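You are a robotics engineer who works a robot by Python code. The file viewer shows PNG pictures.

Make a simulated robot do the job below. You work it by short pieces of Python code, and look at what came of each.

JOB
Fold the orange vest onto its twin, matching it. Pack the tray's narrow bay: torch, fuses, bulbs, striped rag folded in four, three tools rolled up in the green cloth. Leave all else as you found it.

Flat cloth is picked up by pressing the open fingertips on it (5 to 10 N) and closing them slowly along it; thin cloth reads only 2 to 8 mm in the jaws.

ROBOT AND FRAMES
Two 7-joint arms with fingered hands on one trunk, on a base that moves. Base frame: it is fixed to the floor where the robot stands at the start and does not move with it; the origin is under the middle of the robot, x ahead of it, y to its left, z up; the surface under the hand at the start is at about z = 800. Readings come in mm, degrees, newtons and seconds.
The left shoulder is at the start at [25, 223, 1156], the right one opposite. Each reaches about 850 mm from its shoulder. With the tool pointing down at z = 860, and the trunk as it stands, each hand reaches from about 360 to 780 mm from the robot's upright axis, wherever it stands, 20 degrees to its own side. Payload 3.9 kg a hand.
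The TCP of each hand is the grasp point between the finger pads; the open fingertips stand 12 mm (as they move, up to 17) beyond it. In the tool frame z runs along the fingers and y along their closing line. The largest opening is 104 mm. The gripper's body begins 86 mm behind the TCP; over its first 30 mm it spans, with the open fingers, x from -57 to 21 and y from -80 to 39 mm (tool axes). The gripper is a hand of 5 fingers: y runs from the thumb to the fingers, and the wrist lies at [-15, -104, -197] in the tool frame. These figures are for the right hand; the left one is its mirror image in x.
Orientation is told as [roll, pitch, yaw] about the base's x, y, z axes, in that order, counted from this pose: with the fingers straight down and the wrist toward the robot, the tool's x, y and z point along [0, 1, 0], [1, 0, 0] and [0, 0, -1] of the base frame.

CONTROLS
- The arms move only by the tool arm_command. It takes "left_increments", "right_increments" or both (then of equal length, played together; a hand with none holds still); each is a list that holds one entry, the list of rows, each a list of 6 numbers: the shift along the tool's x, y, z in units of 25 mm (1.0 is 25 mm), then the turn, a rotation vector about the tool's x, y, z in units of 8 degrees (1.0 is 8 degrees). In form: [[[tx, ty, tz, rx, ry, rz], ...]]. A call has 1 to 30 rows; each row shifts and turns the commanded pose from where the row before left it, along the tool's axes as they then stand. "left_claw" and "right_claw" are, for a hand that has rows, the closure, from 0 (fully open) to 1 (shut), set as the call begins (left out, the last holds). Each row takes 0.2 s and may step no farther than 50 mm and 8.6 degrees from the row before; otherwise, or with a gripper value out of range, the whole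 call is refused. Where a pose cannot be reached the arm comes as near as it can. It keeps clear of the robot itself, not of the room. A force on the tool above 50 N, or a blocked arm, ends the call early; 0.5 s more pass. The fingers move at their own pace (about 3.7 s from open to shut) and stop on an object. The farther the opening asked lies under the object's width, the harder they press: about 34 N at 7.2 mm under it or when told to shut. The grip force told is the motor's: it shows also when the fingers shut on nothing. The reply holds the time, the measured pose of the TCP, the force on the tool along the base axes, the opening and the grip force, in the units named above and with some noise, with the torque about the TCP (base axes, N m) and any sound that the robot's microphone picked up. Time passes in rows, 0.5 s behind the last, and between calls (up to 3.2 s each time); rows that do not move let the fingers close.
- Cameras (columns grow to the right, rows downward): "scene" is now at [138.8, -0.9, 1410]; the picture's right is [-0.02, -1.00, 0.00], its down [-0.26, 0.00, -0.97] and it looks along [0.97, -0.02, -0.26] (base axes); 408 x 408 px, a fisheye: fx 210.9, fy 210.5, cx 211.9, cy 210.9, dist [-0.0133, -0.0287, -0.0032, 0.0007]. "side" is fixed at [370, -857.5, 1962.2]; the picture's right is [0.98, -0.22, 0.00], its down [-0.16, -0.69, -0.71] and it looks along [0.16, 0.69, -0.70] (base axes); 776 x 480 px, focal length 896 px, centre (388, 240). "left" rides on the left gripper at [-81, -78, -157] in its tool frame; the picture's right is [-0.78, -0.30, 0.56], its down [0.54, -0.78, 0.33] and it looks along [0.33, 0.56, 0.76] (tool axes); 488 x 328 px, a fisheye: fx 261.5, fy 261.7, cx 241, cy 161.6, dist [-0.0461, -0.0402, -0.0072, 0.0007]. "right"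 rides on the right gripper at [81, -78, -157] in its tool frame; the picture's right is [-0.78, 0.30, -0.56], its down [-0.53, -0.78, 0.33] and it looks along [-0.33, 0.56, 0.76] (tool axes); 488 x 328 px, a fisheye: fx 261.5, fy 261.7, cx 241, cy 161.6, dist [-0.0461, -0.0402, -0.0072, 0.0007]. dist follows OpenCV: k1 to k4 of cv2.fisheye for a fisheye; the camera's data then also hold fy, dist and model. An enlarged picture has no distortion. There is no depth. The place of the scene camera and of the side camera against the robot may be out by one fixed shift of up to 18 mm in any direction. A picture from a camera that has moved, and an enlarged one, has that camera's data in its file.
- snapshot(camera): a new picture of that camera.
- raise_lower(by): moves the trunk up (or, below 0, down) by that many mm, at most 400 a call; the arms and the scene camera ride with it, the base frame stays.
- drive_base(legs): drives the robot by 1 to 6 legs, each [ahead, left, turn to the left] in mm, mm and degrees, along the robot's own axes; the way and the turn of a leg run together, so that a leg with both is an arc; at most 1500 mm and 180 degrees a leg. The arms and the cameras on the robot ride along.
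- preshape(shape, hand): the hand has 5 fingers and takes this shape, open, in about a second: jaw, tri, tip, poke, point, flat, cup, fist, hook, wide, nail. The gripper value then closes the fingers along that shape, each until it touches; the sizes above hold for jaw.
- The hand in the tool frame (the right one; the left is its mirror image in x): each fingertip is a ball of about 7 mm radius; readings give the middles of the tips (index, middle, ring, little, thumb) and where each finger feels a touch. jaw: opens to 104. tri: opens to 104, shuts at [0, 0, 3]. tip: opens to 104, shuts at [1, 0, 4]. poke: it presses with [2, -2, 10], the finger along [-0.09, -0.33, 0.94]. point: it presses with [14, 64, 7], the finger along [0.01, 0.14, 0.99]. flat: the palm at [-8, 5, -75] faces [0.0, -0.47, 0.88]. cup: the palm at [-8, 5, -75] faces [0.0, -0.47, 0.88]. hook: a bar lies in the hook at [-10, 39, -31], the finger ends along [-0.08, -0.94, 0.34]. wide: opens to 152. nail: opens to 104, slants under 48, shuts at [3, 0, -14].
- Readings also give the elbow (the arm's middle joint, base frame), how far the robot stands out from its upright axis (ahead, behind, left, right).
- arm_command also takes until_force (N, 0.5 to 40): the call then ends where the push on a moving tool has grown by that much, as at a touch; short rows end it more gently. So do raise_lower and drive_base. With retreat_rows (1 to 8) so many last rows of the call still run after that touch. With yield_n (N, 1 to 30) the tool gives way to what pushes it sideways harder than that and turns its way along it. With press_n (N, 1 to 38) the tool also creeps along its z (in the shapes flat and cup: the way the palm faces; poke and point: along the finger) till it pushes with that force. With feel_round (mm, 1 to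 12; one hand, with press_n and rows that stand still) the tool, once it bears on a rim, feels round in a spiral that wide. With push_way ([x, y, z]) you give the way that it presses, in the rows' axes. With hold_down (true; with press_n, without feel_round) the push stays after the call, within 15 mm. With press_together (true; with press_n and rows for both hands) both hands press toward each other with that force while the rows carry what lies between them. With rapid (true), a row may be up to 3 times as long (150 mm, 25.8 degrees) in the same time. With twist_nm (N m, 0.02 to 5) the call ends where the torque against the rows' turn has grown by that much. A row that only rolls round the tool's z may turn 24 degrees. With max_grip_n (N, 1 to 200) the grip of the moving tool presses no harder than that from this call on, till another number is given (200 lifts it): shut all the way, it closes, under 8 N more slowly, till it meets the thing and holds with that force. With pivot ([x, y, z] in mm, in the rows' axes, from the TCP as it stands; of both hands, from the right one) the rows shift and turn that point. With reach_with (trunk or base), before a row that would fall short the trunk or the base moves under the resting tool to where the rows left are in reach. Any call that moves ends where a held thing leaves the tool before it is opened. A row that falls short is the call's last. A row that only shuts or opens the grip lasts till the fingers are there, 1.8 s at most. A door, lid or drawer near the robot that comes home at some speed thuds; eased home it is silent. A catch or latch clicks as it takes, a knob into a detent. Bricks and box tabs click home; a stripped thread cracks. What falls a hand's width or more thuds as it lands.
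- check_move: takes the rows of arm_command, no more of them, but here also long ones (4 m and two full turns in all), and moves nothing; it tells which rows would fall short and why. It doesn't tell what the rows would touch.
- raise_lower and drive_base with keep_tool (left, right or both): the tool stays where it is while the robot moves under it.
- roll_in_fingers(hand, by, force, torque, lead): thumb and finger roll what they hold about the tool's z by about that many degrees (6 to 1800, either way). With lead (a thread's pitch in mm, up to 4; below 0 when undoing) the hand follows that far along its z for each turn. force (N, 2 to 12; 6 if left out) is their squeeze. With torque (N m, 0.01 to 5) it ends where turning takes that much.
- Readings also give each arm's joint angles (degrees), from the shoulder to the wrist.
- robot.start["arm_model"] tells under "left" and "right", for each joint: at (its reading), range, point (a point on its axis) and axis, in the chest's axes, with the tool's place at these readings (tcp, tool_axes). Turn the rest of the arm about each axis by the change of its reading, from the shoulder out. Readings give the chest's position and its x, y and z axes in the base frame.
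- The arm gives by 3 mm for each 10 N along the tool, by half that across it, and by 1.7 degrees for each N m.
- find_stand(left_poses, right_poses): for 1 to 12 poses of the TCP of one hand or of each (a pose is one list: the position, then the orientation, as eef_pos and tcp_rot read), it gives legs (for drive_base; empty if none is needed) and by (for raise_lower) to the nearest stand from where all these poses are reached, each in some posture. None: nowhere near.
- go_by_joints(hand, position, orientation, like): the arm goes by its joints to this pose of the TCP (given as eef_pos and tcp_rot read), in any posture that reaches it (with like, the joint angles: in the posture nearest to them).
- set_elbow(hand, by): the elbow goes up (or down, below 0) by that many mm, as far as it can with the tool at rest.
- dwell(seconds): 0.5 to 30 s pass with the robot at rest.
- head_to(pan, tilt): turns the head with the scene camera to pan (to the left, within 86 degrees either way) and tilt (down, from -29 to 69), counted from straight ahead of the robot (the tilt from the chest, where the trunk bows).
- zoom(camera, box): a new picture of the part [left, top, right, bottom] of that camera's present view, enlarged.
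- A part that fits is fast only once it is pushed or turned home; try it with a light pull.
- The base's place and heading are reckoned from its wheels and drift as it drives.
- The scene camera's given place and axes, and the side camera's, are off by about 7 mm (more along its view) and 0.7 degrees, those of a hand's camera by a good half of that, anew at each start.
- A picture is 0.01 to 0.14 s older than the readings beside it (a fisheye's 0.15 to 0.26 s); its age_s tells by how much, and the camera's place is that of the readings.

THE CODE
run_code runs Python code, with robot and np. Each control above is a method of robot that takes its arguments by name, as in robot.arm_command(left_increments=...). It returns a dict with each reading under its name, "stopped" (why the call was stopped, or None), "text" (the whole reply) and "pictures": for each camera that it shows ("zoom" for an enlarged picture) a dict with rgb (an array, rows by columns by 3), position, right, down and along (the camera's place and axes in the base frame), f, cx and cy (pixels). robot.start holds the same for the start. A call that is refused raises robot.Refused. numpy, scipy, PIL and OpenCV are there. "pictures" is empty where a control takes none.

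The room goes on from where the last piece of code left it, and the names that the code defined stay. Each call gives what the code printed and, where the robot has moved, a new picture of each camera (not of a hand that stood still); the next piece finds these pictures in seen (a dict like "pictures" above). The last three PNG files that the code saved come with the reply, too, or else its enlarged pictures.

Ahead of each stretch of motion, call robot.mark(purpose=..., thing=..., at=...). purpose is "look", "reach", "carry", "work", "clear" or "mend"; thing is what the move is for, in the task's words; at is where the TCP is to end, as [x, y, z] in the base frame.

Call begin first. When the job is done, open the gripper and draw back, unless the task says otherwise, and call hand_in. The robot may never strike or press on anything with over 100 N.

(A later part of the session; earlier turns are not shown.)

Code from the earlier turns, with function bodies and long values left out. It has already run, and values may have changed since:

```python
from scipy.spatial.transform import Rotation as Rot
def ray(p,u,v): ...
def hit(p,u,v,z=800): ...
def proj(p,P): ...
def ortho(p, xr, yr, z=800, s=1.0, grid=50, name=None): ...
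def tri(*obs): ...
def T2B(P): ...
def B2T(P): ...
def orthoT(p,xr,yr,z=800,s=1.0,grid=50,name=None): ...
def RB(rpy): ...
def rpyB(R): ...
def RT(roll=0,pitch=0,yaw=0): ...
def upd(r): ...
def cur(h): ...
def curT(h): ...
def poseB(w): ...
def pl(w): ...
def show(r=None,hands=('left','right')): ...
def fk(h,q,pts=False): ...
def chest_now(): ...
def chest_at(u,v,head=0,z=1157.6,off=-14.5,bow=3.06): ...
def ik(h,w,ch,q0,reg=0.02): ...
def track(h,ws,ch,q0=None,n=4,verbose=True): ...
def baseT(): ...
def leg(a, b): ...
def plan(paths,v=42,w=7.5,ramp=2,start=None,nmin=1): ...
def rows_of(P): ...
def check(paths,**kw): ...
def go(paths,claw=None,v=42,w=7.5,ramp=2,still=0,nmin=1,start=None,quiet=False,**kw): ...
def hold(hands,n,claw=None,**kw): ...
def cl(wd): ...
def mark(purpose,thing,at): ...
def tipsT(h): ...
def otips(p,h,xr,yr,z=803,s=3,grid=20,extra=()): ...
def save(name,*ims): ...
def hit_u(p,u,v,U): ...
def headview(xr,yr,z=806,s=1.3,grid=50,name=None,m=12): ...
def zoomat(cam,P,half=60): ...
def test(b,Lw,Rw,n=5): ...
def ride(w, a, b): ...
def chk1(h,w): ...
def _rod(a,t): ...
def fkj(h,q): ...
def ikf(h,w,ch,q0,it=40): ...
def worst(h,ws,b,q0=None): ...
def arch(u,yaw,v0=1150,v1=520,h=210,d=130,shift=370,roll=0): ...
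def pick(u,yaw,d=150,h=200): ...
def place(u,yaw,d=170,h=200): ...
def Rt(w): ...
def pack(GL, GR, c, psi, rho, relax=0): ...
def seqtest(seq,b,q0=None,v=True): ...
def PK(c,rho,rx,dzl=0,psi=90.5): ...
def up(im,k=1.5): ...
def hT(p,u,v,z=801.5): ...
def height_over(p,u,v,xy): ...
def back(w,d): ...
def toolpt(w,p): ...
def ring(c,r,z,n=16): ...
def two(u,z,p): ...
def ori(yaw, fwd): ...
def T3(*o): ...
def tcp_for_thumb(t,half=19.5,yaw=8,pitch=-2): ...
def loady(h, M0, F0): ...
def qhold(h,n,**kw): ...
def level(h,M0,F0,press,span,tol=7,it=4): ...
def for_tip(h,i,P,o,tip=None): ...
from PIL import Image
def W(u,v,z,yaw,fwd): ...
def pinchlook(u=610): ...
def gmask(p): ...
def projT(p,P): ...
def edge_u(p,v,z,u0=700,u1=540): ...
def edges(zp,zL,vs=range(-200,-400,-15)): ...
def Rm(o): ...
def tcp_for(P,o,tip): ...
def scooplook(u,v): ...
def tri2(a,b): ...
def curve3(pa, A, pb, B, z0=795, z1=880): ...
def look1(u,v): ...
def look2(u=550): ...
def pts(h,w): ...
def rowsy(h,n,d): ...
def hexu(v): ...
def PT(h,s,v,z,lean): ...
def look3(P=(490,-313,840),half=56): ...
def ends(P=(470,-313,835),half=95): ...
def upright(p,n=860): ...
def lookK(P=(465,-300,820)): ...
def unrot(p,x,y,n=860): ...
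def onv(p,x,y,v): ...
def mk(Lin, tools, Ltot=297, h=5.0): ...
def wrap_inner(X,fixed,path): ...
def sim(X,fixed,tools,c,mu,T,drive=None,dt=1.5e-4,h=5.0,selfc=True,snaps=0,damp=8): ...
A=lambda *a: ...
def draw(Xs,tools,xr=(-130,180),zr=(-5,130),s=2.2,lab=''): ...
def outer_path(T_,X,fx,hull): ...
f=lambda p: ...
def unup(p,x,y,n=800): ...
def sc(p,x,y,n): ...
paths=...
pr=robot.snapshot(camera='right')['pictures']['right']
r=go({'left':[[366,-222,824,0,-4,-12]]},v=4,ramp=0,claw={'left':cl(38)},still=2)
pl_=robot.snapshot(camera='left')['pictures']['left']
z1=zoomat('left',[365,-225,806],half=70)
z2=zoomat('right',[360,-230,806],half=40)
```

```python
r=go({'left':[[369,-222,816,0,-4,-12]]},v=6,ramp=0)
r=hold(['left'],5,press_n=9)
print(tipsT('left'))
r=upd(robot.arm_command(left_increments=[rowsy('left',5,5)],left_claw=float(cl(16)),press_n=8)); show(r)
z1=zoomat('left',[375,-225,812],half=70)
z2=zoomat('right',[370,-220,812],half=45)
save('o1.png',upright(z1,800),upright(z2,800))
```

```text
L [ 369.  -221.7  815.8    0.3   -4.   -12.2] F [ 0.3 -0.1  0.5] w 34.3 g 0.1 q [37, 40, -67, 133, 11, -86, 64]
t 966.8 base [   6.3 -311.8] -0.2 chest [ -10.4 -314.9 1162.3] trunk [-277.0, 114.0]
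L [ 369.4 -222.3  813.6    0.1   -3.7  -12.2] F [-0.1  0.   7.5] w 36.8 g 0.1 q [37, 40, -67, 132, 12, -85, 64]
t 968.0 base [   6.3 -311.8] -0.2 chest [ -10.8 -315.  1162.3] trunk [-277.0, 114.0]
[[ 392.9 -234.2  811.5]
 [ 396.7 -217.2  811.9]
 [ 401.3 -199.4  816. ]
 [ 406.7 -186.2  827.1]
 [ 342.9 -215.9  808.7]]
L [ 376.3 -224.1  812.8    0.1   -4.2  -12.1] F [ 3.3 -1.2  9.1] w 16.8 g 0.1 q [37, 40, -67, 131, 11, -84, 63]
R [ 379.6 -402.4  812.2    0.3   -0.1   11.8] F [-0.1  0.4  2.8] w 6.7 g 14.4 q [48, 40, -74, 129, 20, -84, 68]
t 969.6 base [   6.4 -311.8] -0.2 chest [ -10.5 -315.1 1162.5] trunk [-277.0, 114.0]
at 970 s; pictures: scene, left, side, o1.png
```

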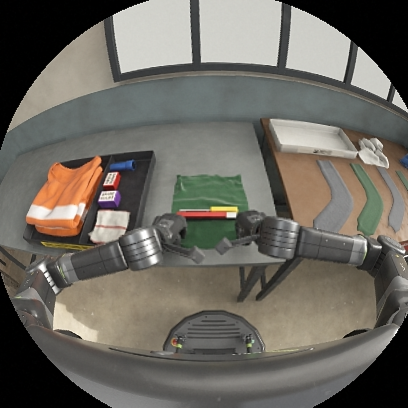

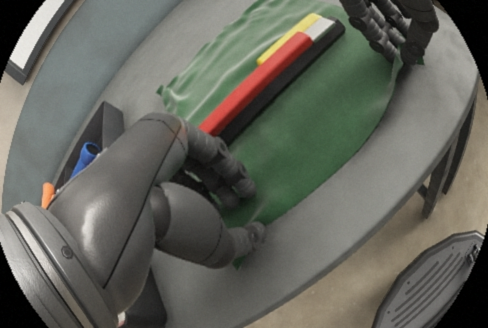

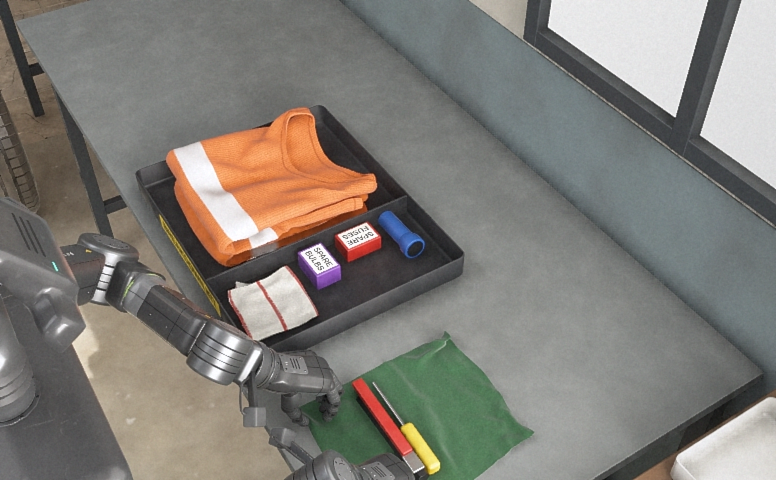

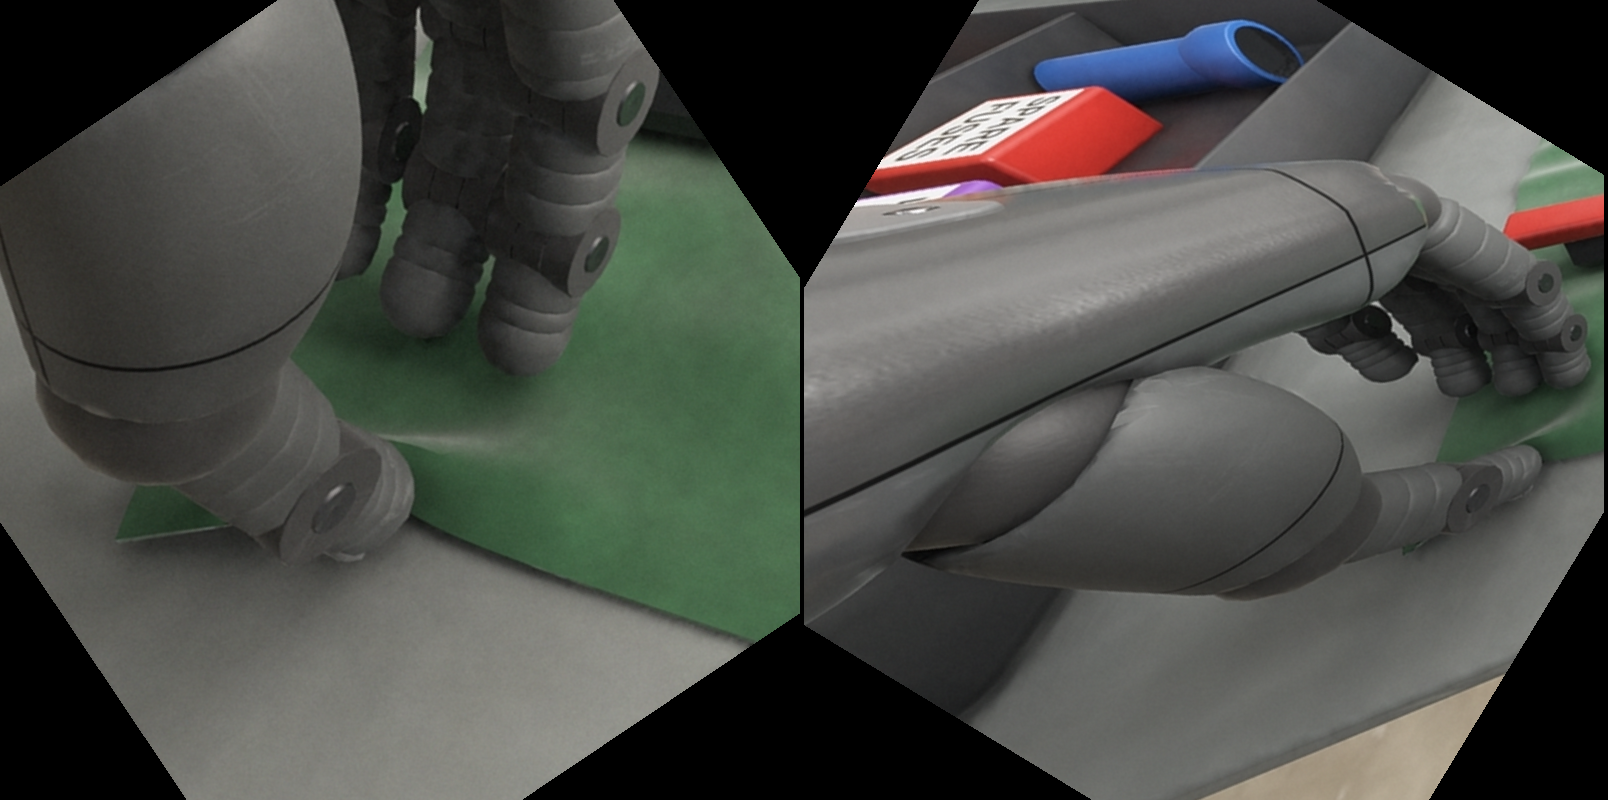

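```python
# tool x = along +v: pitch +2.5 deg about tool x
R0=Rm(curT('left')[3:]); R1=Rm([0.1,-1.2,-12.1]); rv=Rot.from_matrix(R0.T@R1).as_rotvec(degrees=True); print(rv)
rows=[[0,0,0]+list(rv/2/8)]*2+[[0.]*6]*2
r=upd(robot.arm_command(left_increments=[rows],press_n=9)); show(r,hands=['left'])
r=hold(['left'],6,claw={'left':1.0},press_n=7)
z1=zoomat('left',[375,-225,812],half=70)
z2=zoomat('right',[370,-220,812],half=45)
save('o1.png',upright(z1,800),upright(z2,800))
```

```text
[ 3. -0.  0.]
L [ 374.  -223.3  812.8   -0.1   -1.1  -12.3] F [-0.5  0.6  9. ] w 15.4 g 0.0 q [38, 40, -66, 131, 16, -86, 62]
t 971.3 base [   6.3 -311.8] -0.2 chest [ -11.1 -314.9 1162.4] trunk [-277.0, 114.0]
L [ 374.7 -223.3  811.6    0.1   -1.2  -12.2] F [1.1 0.6 7.9] w 0.0 g 33.6 q [38, 39, -66, 130, 15, -86, 62]
t 973.6 base [   6.3 -311.7] -0.2 chest [ -10.8 -314.9 1162.4] trunk [-277.0, 114.0]
at 974 s; pictures: scene, left, side, o1.png
```

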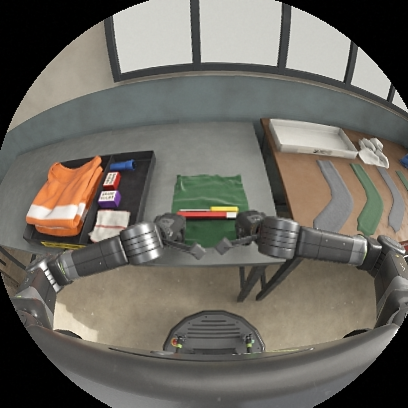

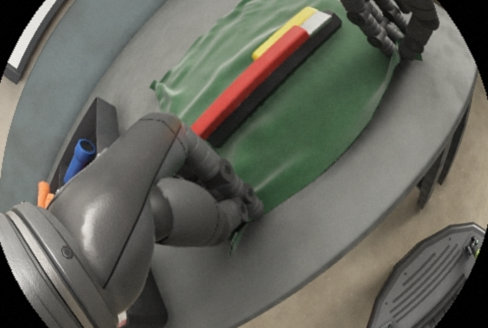

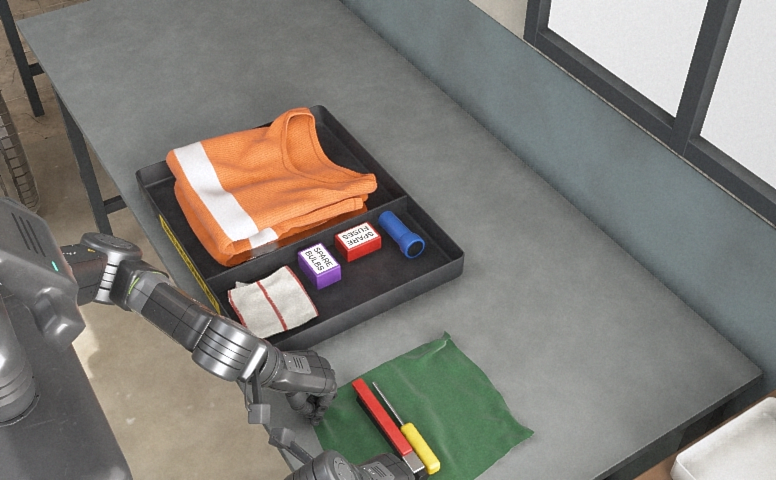

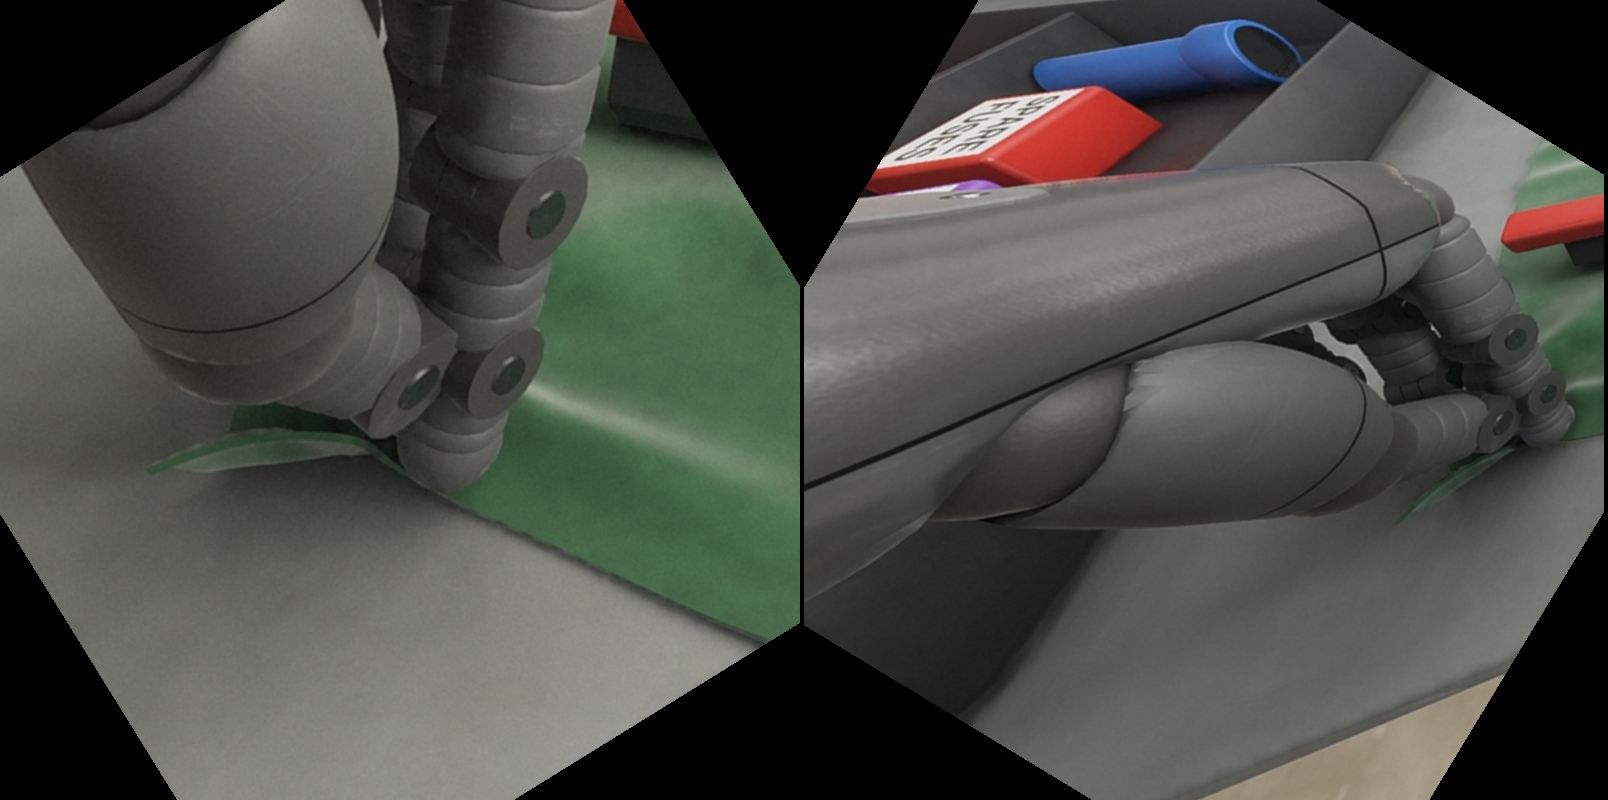

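```python
mark('work','green cloth, near flap over the tools',[478,-222,846])
r=go({'left':[[377,-223,832,0,-1,-12]],'right':[[381,-402,830,0,0,12]]},v=6,ramp=1,max_grip_n=200)
z1=zoomat('left',[378,-225,822],half=90)
z2=zoomat('right',[380,-400,822],half=90)
save('o1.png',upright(z1,800),upright(z2,800))
```

```text
L [ 378.2 -222.8  828.1   -0.1   -0.7  -11.7] F [ 0.1 -0.3  0.3] w 0.0 g 10.6 q [40, 39, -64, 132, 18, -89, 62]
R [ 382.2 -401.6  828.6    0.3    0.    11.8] F [ 0.4  0.2 -0.2] w 0.2 g 34.0 q [49, 39, -73, 130, 22, -86, 68]
t 975.1 base [   6.3 -311.8] -0.2 chest [ -10.  -314.9 1162.3] trunk [-277.0, 114.0]
at 976 s; pictures: scene, right, left, side, o1.png
```

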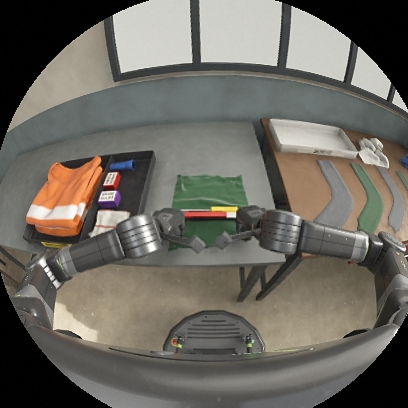

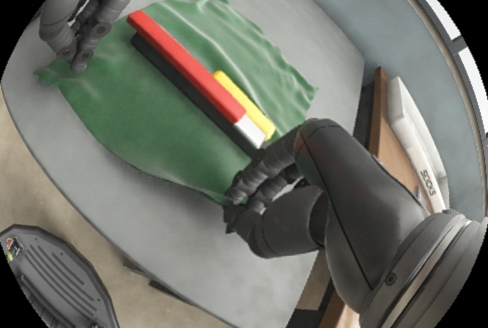

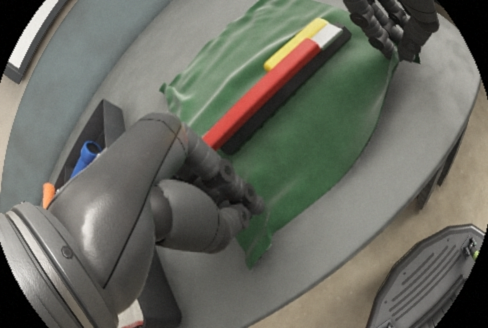

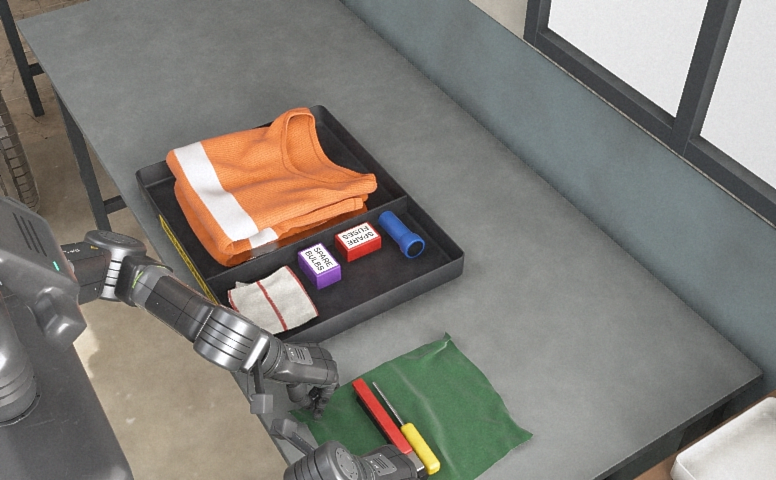

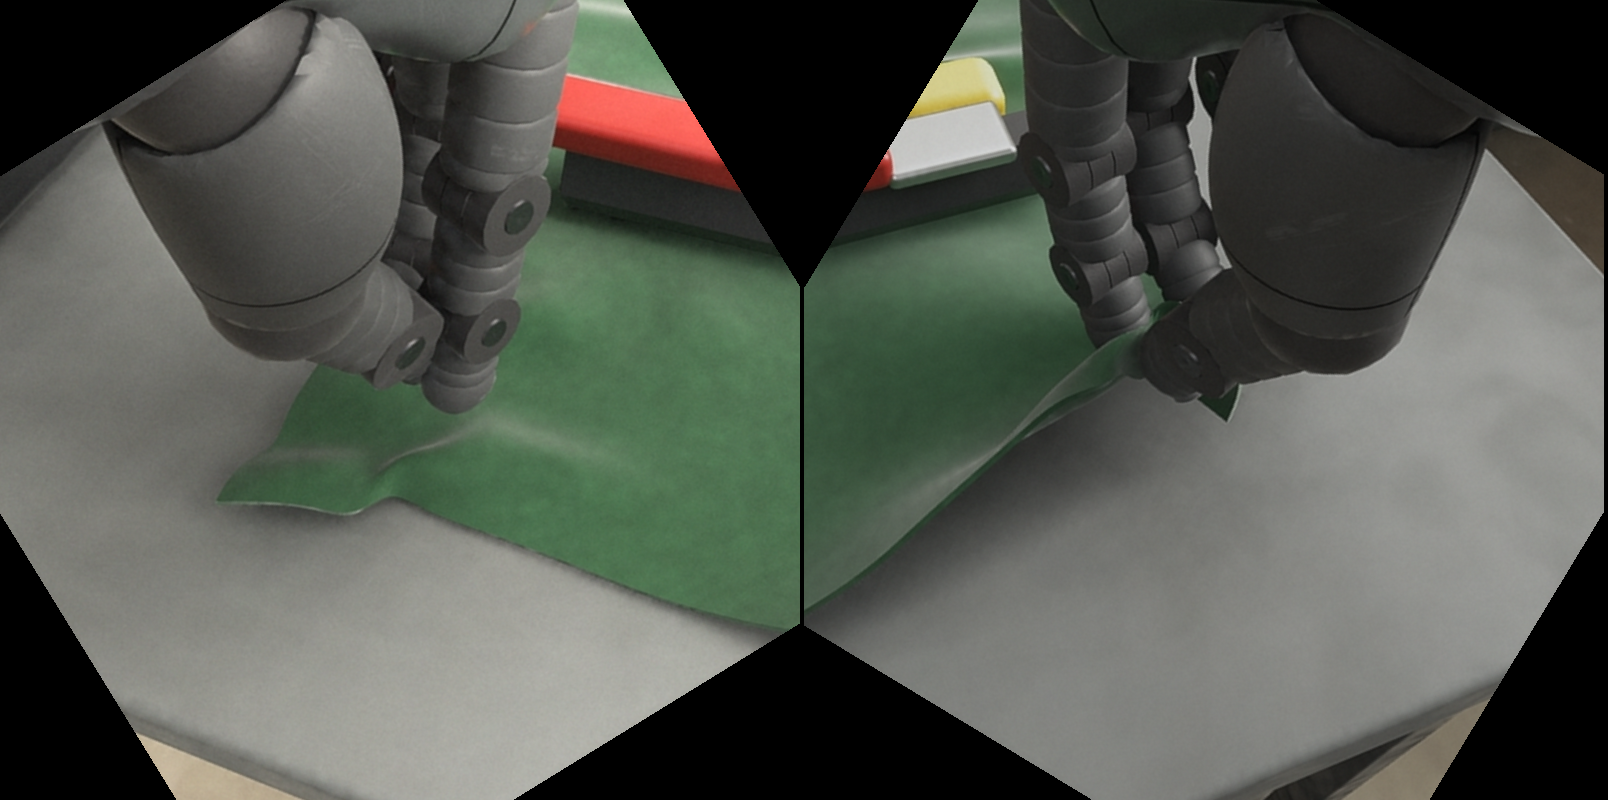

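```python
z1=zoomat('left',[358,-215,805],half=45)
z2=zoomat('right',[358,-215,805],half=25)
z3=zoomat('scene',[358,-215,805],half=16)
save('o1.png',upright(z1,700),upright(z2,700),np.array(Image.fromarray(z3['rgb']).resize((700,700),Image.LANCZOS)))
pl_=robot.snapshot(camera='left')['pictures']['left']
Image.fromarray(otips(pl_,'left',(320,480),(-330,-160),z=803,s=4,grid=10)).save('o2.png')
```

```text
at 976 s; pictures: o2.png
```

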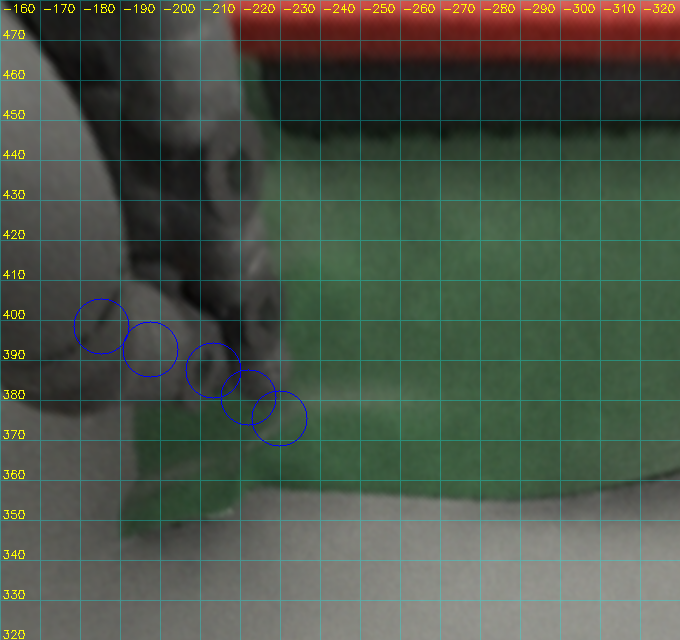

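```python
save('o1.png',upright(z1,800),upright(z2,800))
Image.fromarray(z3['rgb']).resize((800,800),Image.LANCZOS).save('o3.png')
```

```text
at 976 s; pictures: o1.png, o3.png
```

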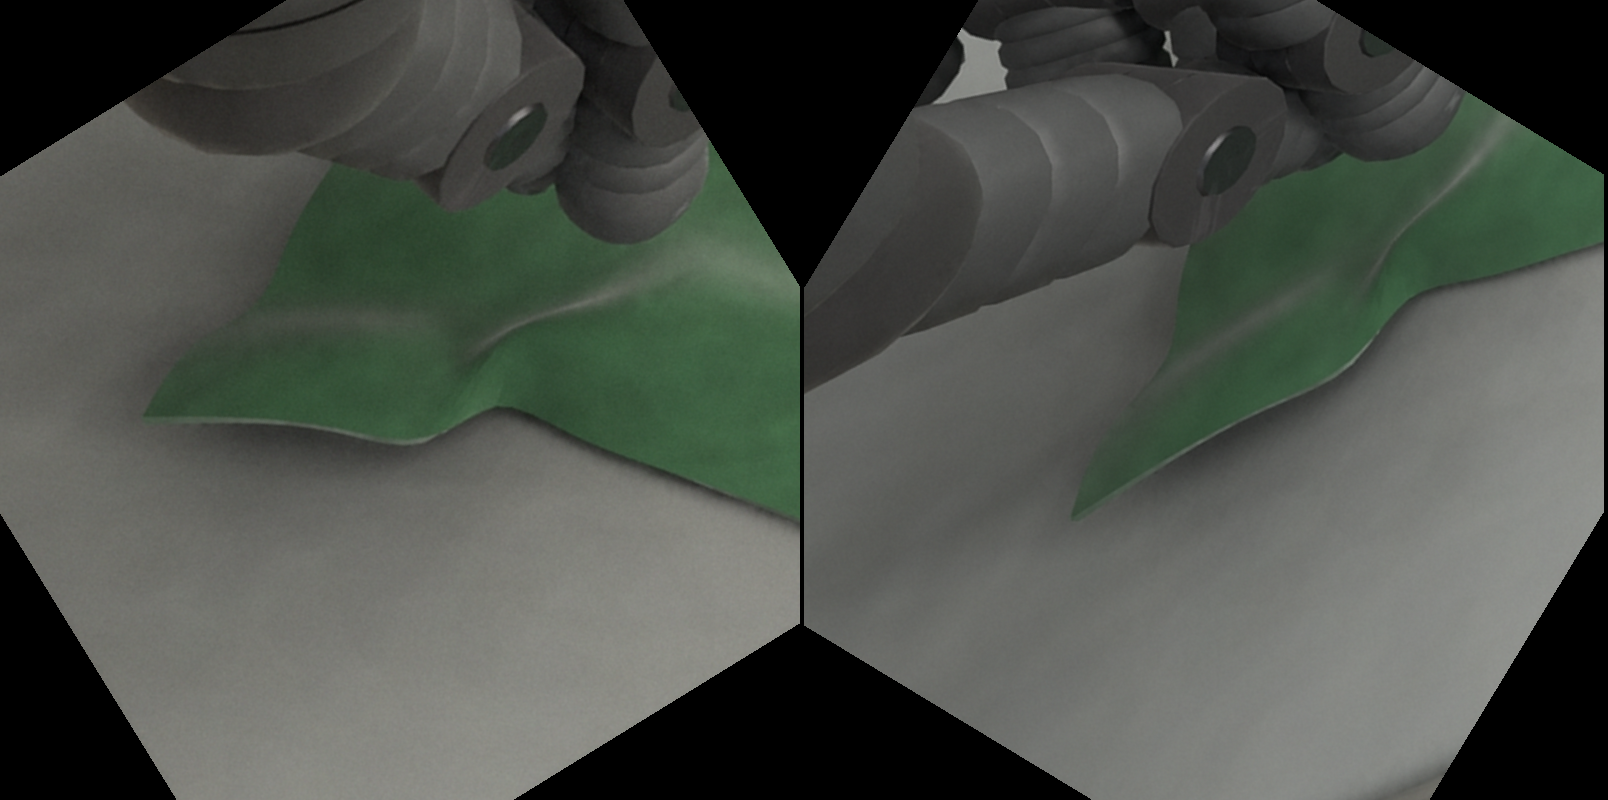

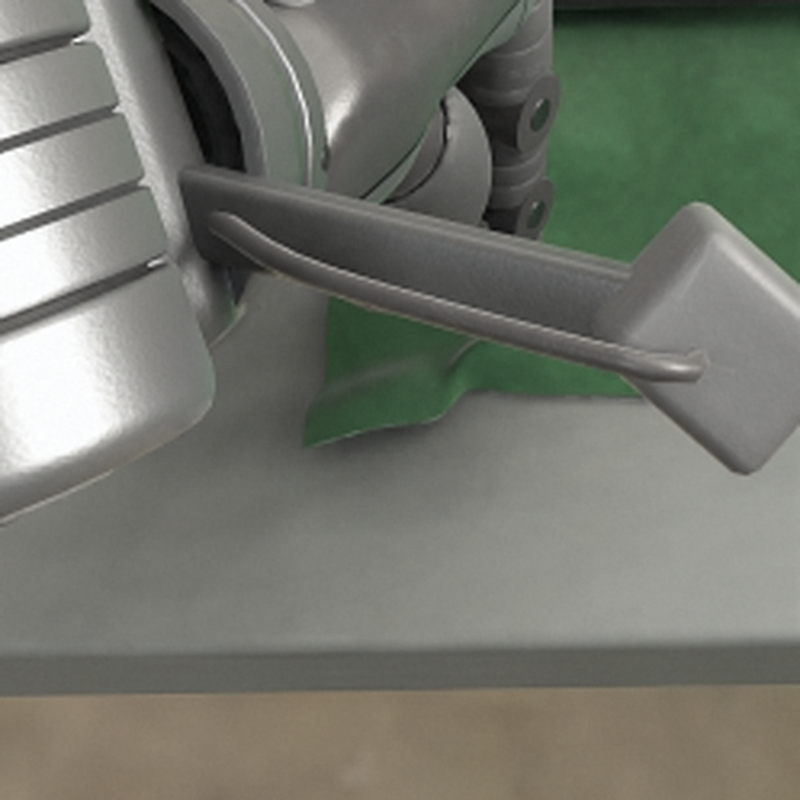

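```python
print('corner',T3(unup(z1,143,415),unup(z2,1074-804,519)))
print('kink',T3(unup(z1,420,442),unup(z2,1350-804,367)))
print('root',T3(unup(z1,498,406),unup(z2,1415-804,297)))
```

```text
corner (array([ 346.6, -189.3,  802.2]), array([0.7, 0.7]))
kink (array([ 353.9, -215.9,  799.8]), array([0.7, 0.7]))
root (array([ 361.2, -220.5,  796.5]), array([0.7, 0.7]))
at 976 s; pictures: none, as the robot has not moved
```

```python
mark('mend','green cloth, near edge, left pinch again',[366,-214,813])
r=go({'left':[[365,-214,828,0,-1.8,-12]]},v=4,ramp=0,claw={'left':cl(46)},still=4)
r=go({'left':[[365,-214,816,0,-1.8,-12]]},v=6,ramp=0)
r=hold(['left'],5,press_n=10)
print([l for l in r['text'].split('\n') if 'left_touch' in l]); print(tipsT('left'))
r=upd(robot.arm_command(left_increments=[rowsy('left',5,5)],left_claw=float(cl(24)),press_n=9)); show(r)
print([l for l in r['text'].split('\n') if 'left_touch' in l])
z1=zoomat('left',[372,-218,812],half=70)
z2=zoomat('right',[370,-215,812],half=45)
save('o1.png',upright(z1,800),upright(z2,800))
```

```text
L [ 363.6 -216.4  829.6    0.1   -1.8  -12.1] F [ 0.5 -0.4  0.2] w 46.2 g 0.1 q [38, 41, -65, 135, 16, -89, 63]
t 977.5 base [   6.3 -311.8] -0.2 chest [ -10.  -314.9 1162.3] trunk [-277.0, 114.0]
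L [ 363.1 -213.9  816.     0.1   -1.8  -12.1] F [ 0.5 -0.2  0.3] w 46.0 g 0.1 q [37, 42, -65, 134, 14, -86, 63]
t 978.6 base [   6.3 -311.8] -0.2 chest [ -10.1 -314.9 1162.3] trunk [-277.0, 114.0]
L [ 363.7 -214.4  812.6   -0.1   -1.5  -12.2] F [ 0.3  0.1 10.3] w 46.2 g 0.1 q [36, 42, -65, 133, 14, -86, 62]
t 979.8 base [   6.3 -311.8] -0.2 chest [ -10.7 -315.1 1162.3] trunk [-277.0, 114.0]
['left_touch: [-, -, -, -, [-2.8, -34.9, 11.8]]']
[[ 388.  -231.8  811.4]
 [ 395.2 -216.2  810.4]
 [ 403.  -201.8  815.7]
 [ 409.8 -188.1  827.8]
 [ 336.  -201.3  806.6]]
L [ 369.2 -214.9  809.6    0.    -2.4  -12.1] F [ 1.   0.6 11.2] w 12.0 g 3.3 q [36, 41, -65, 132, 13, -84, 62]
R [ 381.9 -401.5  828.9    0.3   -0.1   11.8] F [ 0.5 -0.1  0.3] w 0.2 g 33.3 q [49, 39, -73, 130, 22, -86, 68]
t 981.4 base [   6.3 -311.8] -0.2 chest [ -11.1 -315.  1162.4] trunk [-277.0, 114.0]
[]
at 981 s; pictures: scene, left, side, o1.png
```

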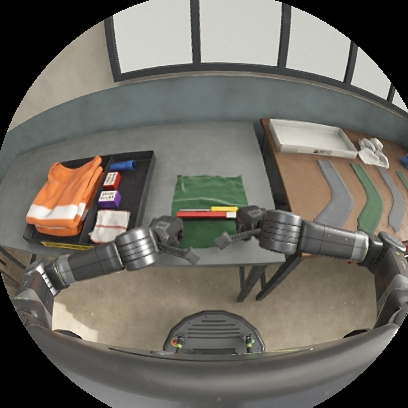

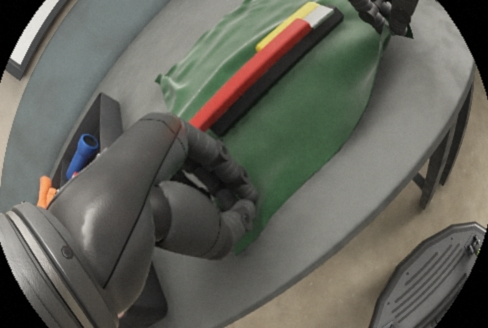

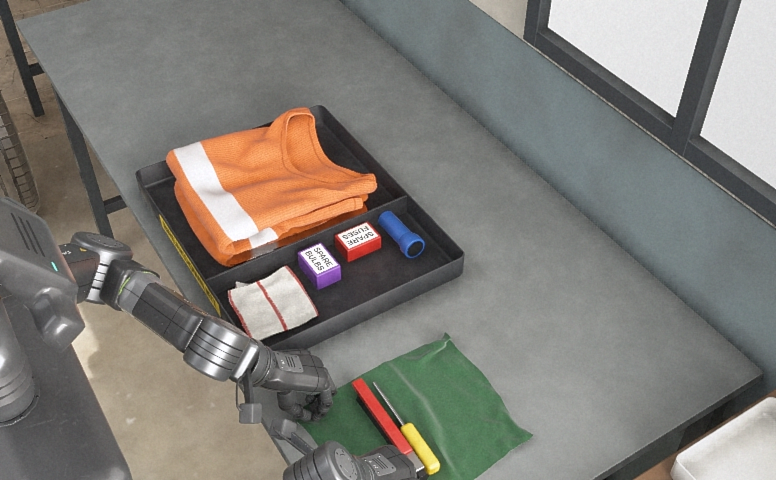

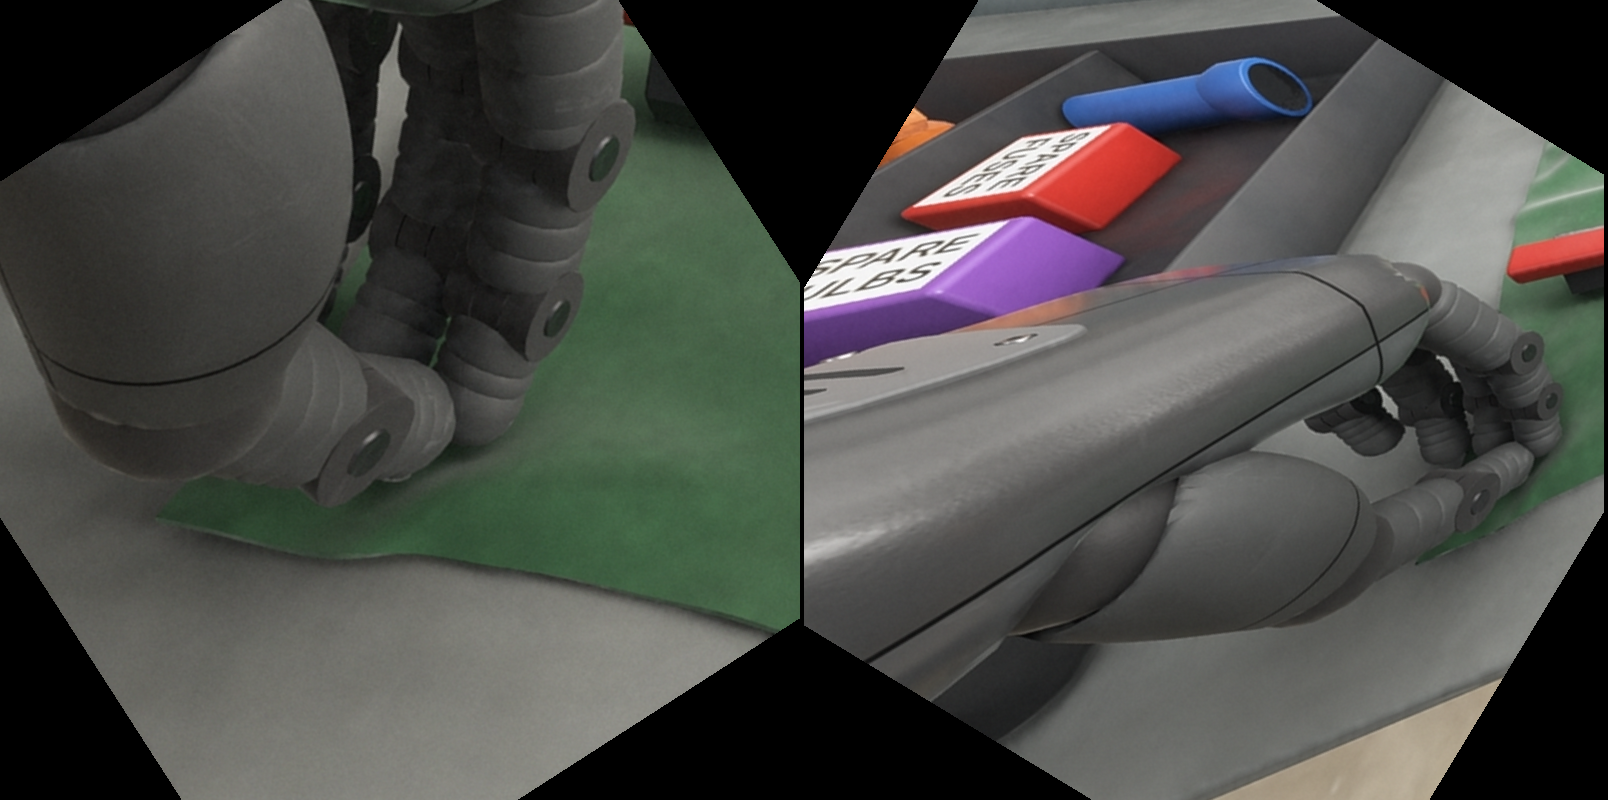

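```python
r=go({'left':[[369,-216,826,0,-3,-12]]},v=7,ramp=0)
r=go({'left':[[367,-222,825,0,-5,-12]]},v=4,ramp=0,claw={'left':cl(40)},still=3)
pl_=robot.snapshot(camera='left')['pictures']['left']
z1=zoomat('left',[360,-220,806],half=60)
z2=zoomat('right',[360,-220,806],half=35)
save('o1.png',upright(z1,800),upright(z2,800))
Image.fromarray(otips(z1,'left',(320,420),(-270,-170),z=803,s=7,grid=10)).save('o2.png')
print(tipsT('left'))
```

```text
STOPPED: stopped in row 3 (left hand): the held thing left the tool; the commanded pose is now the measured one
L [ 369.5 -216.3  820.4    0.    -2.3  -12.1] F [0.6 0.1 0. ] w 22.1 g 0.1 q [37, 41, -64, 133, 14, -86, 62]
t 982.6 base [   6.3 -311.8] -0.2 chest [ -10.  -314.9 1162.3] trunk [-277.0, 114.0]
L [ 368.4 -222.   825.1    0.5   -4.9  -12.1] F [ 0.4 -0.3  0.4] w 41.9 g 0.0 q [36, 40, -66, 134, 10, -87, 63]
t 983.7 base [   6.3 -311.8] -0.2 chest [ -10.  -314.9 1162.3] trunk [-277.0, 114.0]
[[ 390.7 -238.6  825. ]
 [ 397.2 -222.9  825.4]
 [ 405.3 -208.6  829.6]
 [ 411.1 -194.2  841.8]
 [ 344.1 -210.4  819.4]]
at 984 s; pictures: scene, left, side, o1.png, o2.png
```

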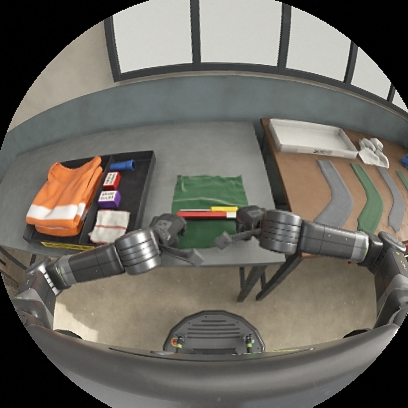

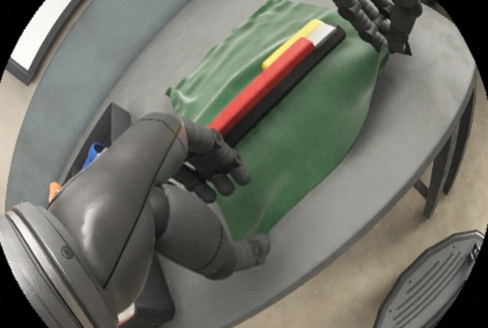

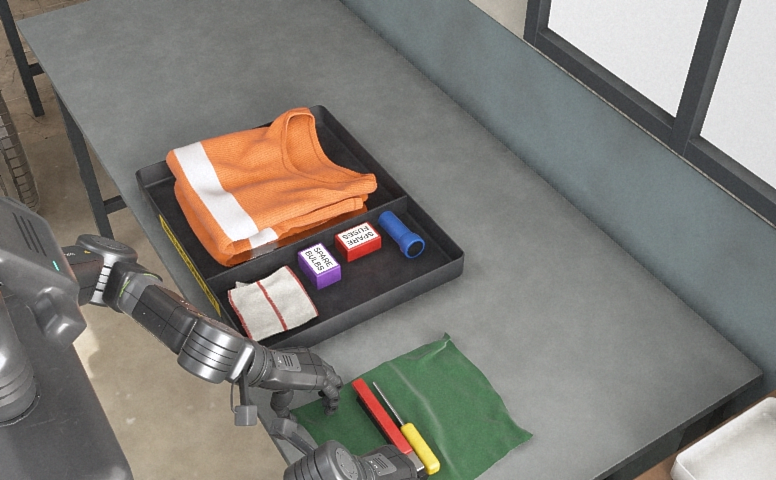

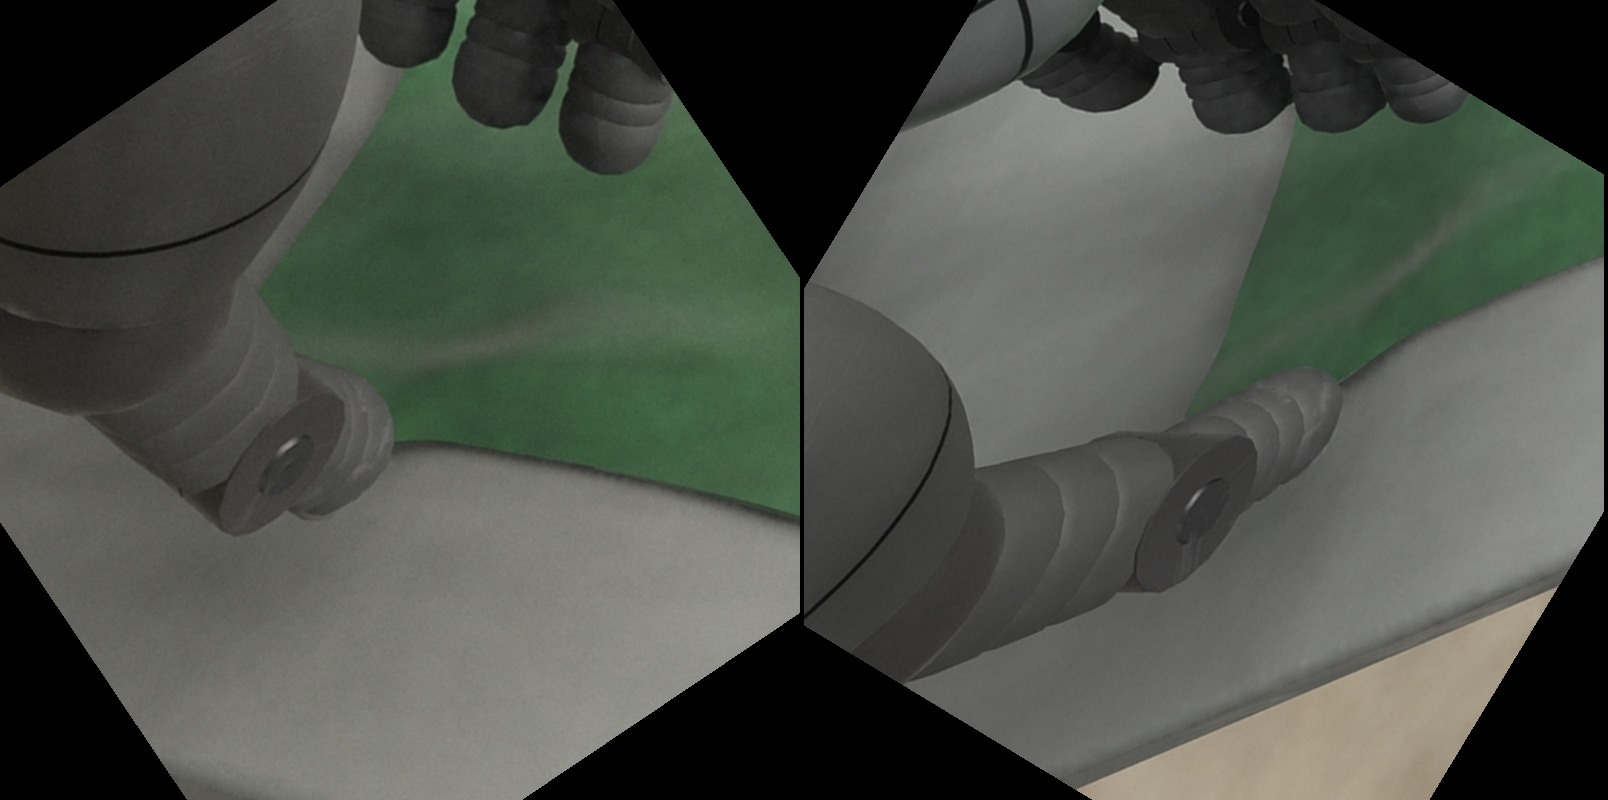

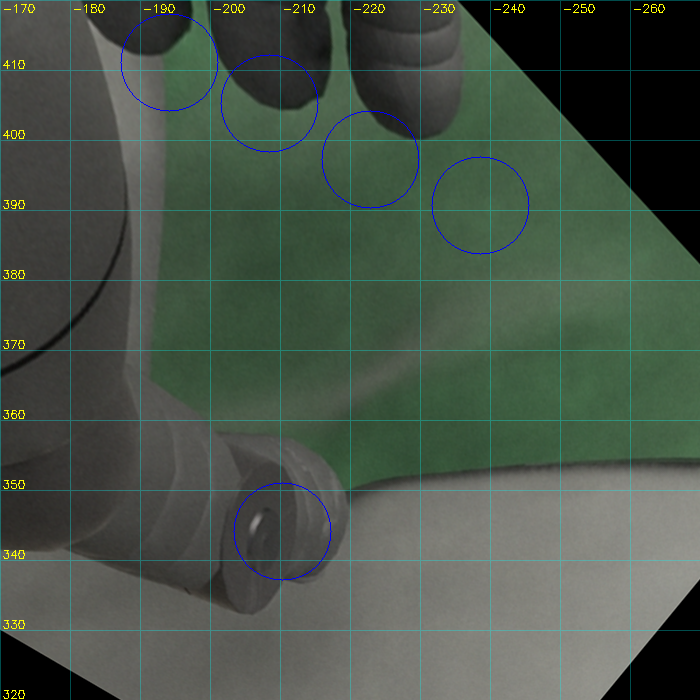

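```python
print(R0)
R0=np.array([[0,1,0],[1,0,0],[0,0,-1.]])
print(tipsT('left')); print(curT('left'))
import types
names=set()
for k,f in list(globals().items()):
    if isinstance(f,types.FunctionType) and f.__module__==go.__module__:
        for n in f.__code__.co_names:
            if n in globals() and not isinstance(globals()[n],(types.FunctionType,types.ModuleType)): names.add((n))
print(sorted(names))
```

```text
[[ 0.2  1.   0.1]
 [ 1.  -0.2 -0. ]
 [ 0.   0.1 -1. ]]
[[ 393.6 -233.6  823.3]
 [ 396.8 -216.9  823.4]
 [ 401.9 -201.1  827.1]
 [ 405.4 -185.8  839. ]
 [ 341.8 -215.7  821.3]]
[ 368.4 -222.   825.1    0.5   -4.9  -12.1]
['AM', 'GL', 'GR', 'LAST', 'MM', 'MUT', 'PchipInterpolator', 'R0', 'Rot', 'ST', 'T', 'TH', 'Z0', 'robot', 'x']
at 984 s; pictures: none, as the robot has not moved
```

```python
r=go({'left':[[365.5,-222,817,0,-5,-12]]},v=6,ramp=0)
r=hold(['left'],4,press_n=7)
r=upd(robot.arm_command(left_increments=[rowsy('left',7,22)],press_n=7)); show(r,hands=['left'])
print([l for l in r['text'].split('\n') if 'left_touch' in l]); print(tipsT('left'))
z1=zoomat('left',[380,-222,812],half=70)
z2=zoomat('right',[380,-222,812],half=45)
save('o1.png',upright(z1,800),upright(z2,800))
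```

```text
L [ 365.7 -222.8  817.2    0.    -5.   -12. ] F [ 0.3 -0.2  0.3] w 41.9 g 0.1 q [35, 40, -66, 134, 9, -86, 63]
t 984.5 base [   6.3 -311.8] -0.2 chest [ -10.2 -314.8 1162.3] trunk [-277.0, 114.0]
L [ 365.9 -223.1  814.2   -0.1   -4.9  -12.1] F [-0.6  0.3  9.4] w 41.2 g 0.0 q [35, 40, -66, 134, 9, -85, 63]
t 985.5 base [   6.3 -311.8] -0.2 chest [ -11.  -315.  1162.4] trunk [-277.0, 114.0]
L [ 387.1 -227.4  813.9   -0.1   -4.9  -12.1] F [-0.4 -0.6  3.2] w 40.7 g 0.0 q [37, 39, -65, 130, 11, -84, 62]
t 987.5 base [   6.3 -311.8] -0.2 chest [ -10.3 -315.  1162.3] trunk [-277.0, 114.0]
['left_touch: [-, -, -, -, [-4.3, -29.9, 12.4]]']
[[ 412.2 -239.   812.1]
 [ 415.4 -222.3  812.1]
 [ 420.5 -206.5  815.6]
 [ 424.1 -191.1  827.3]
 [ 362.6 -221.6  808.6]]
at 987 s; pictures: scene, left, side, o1.png
```

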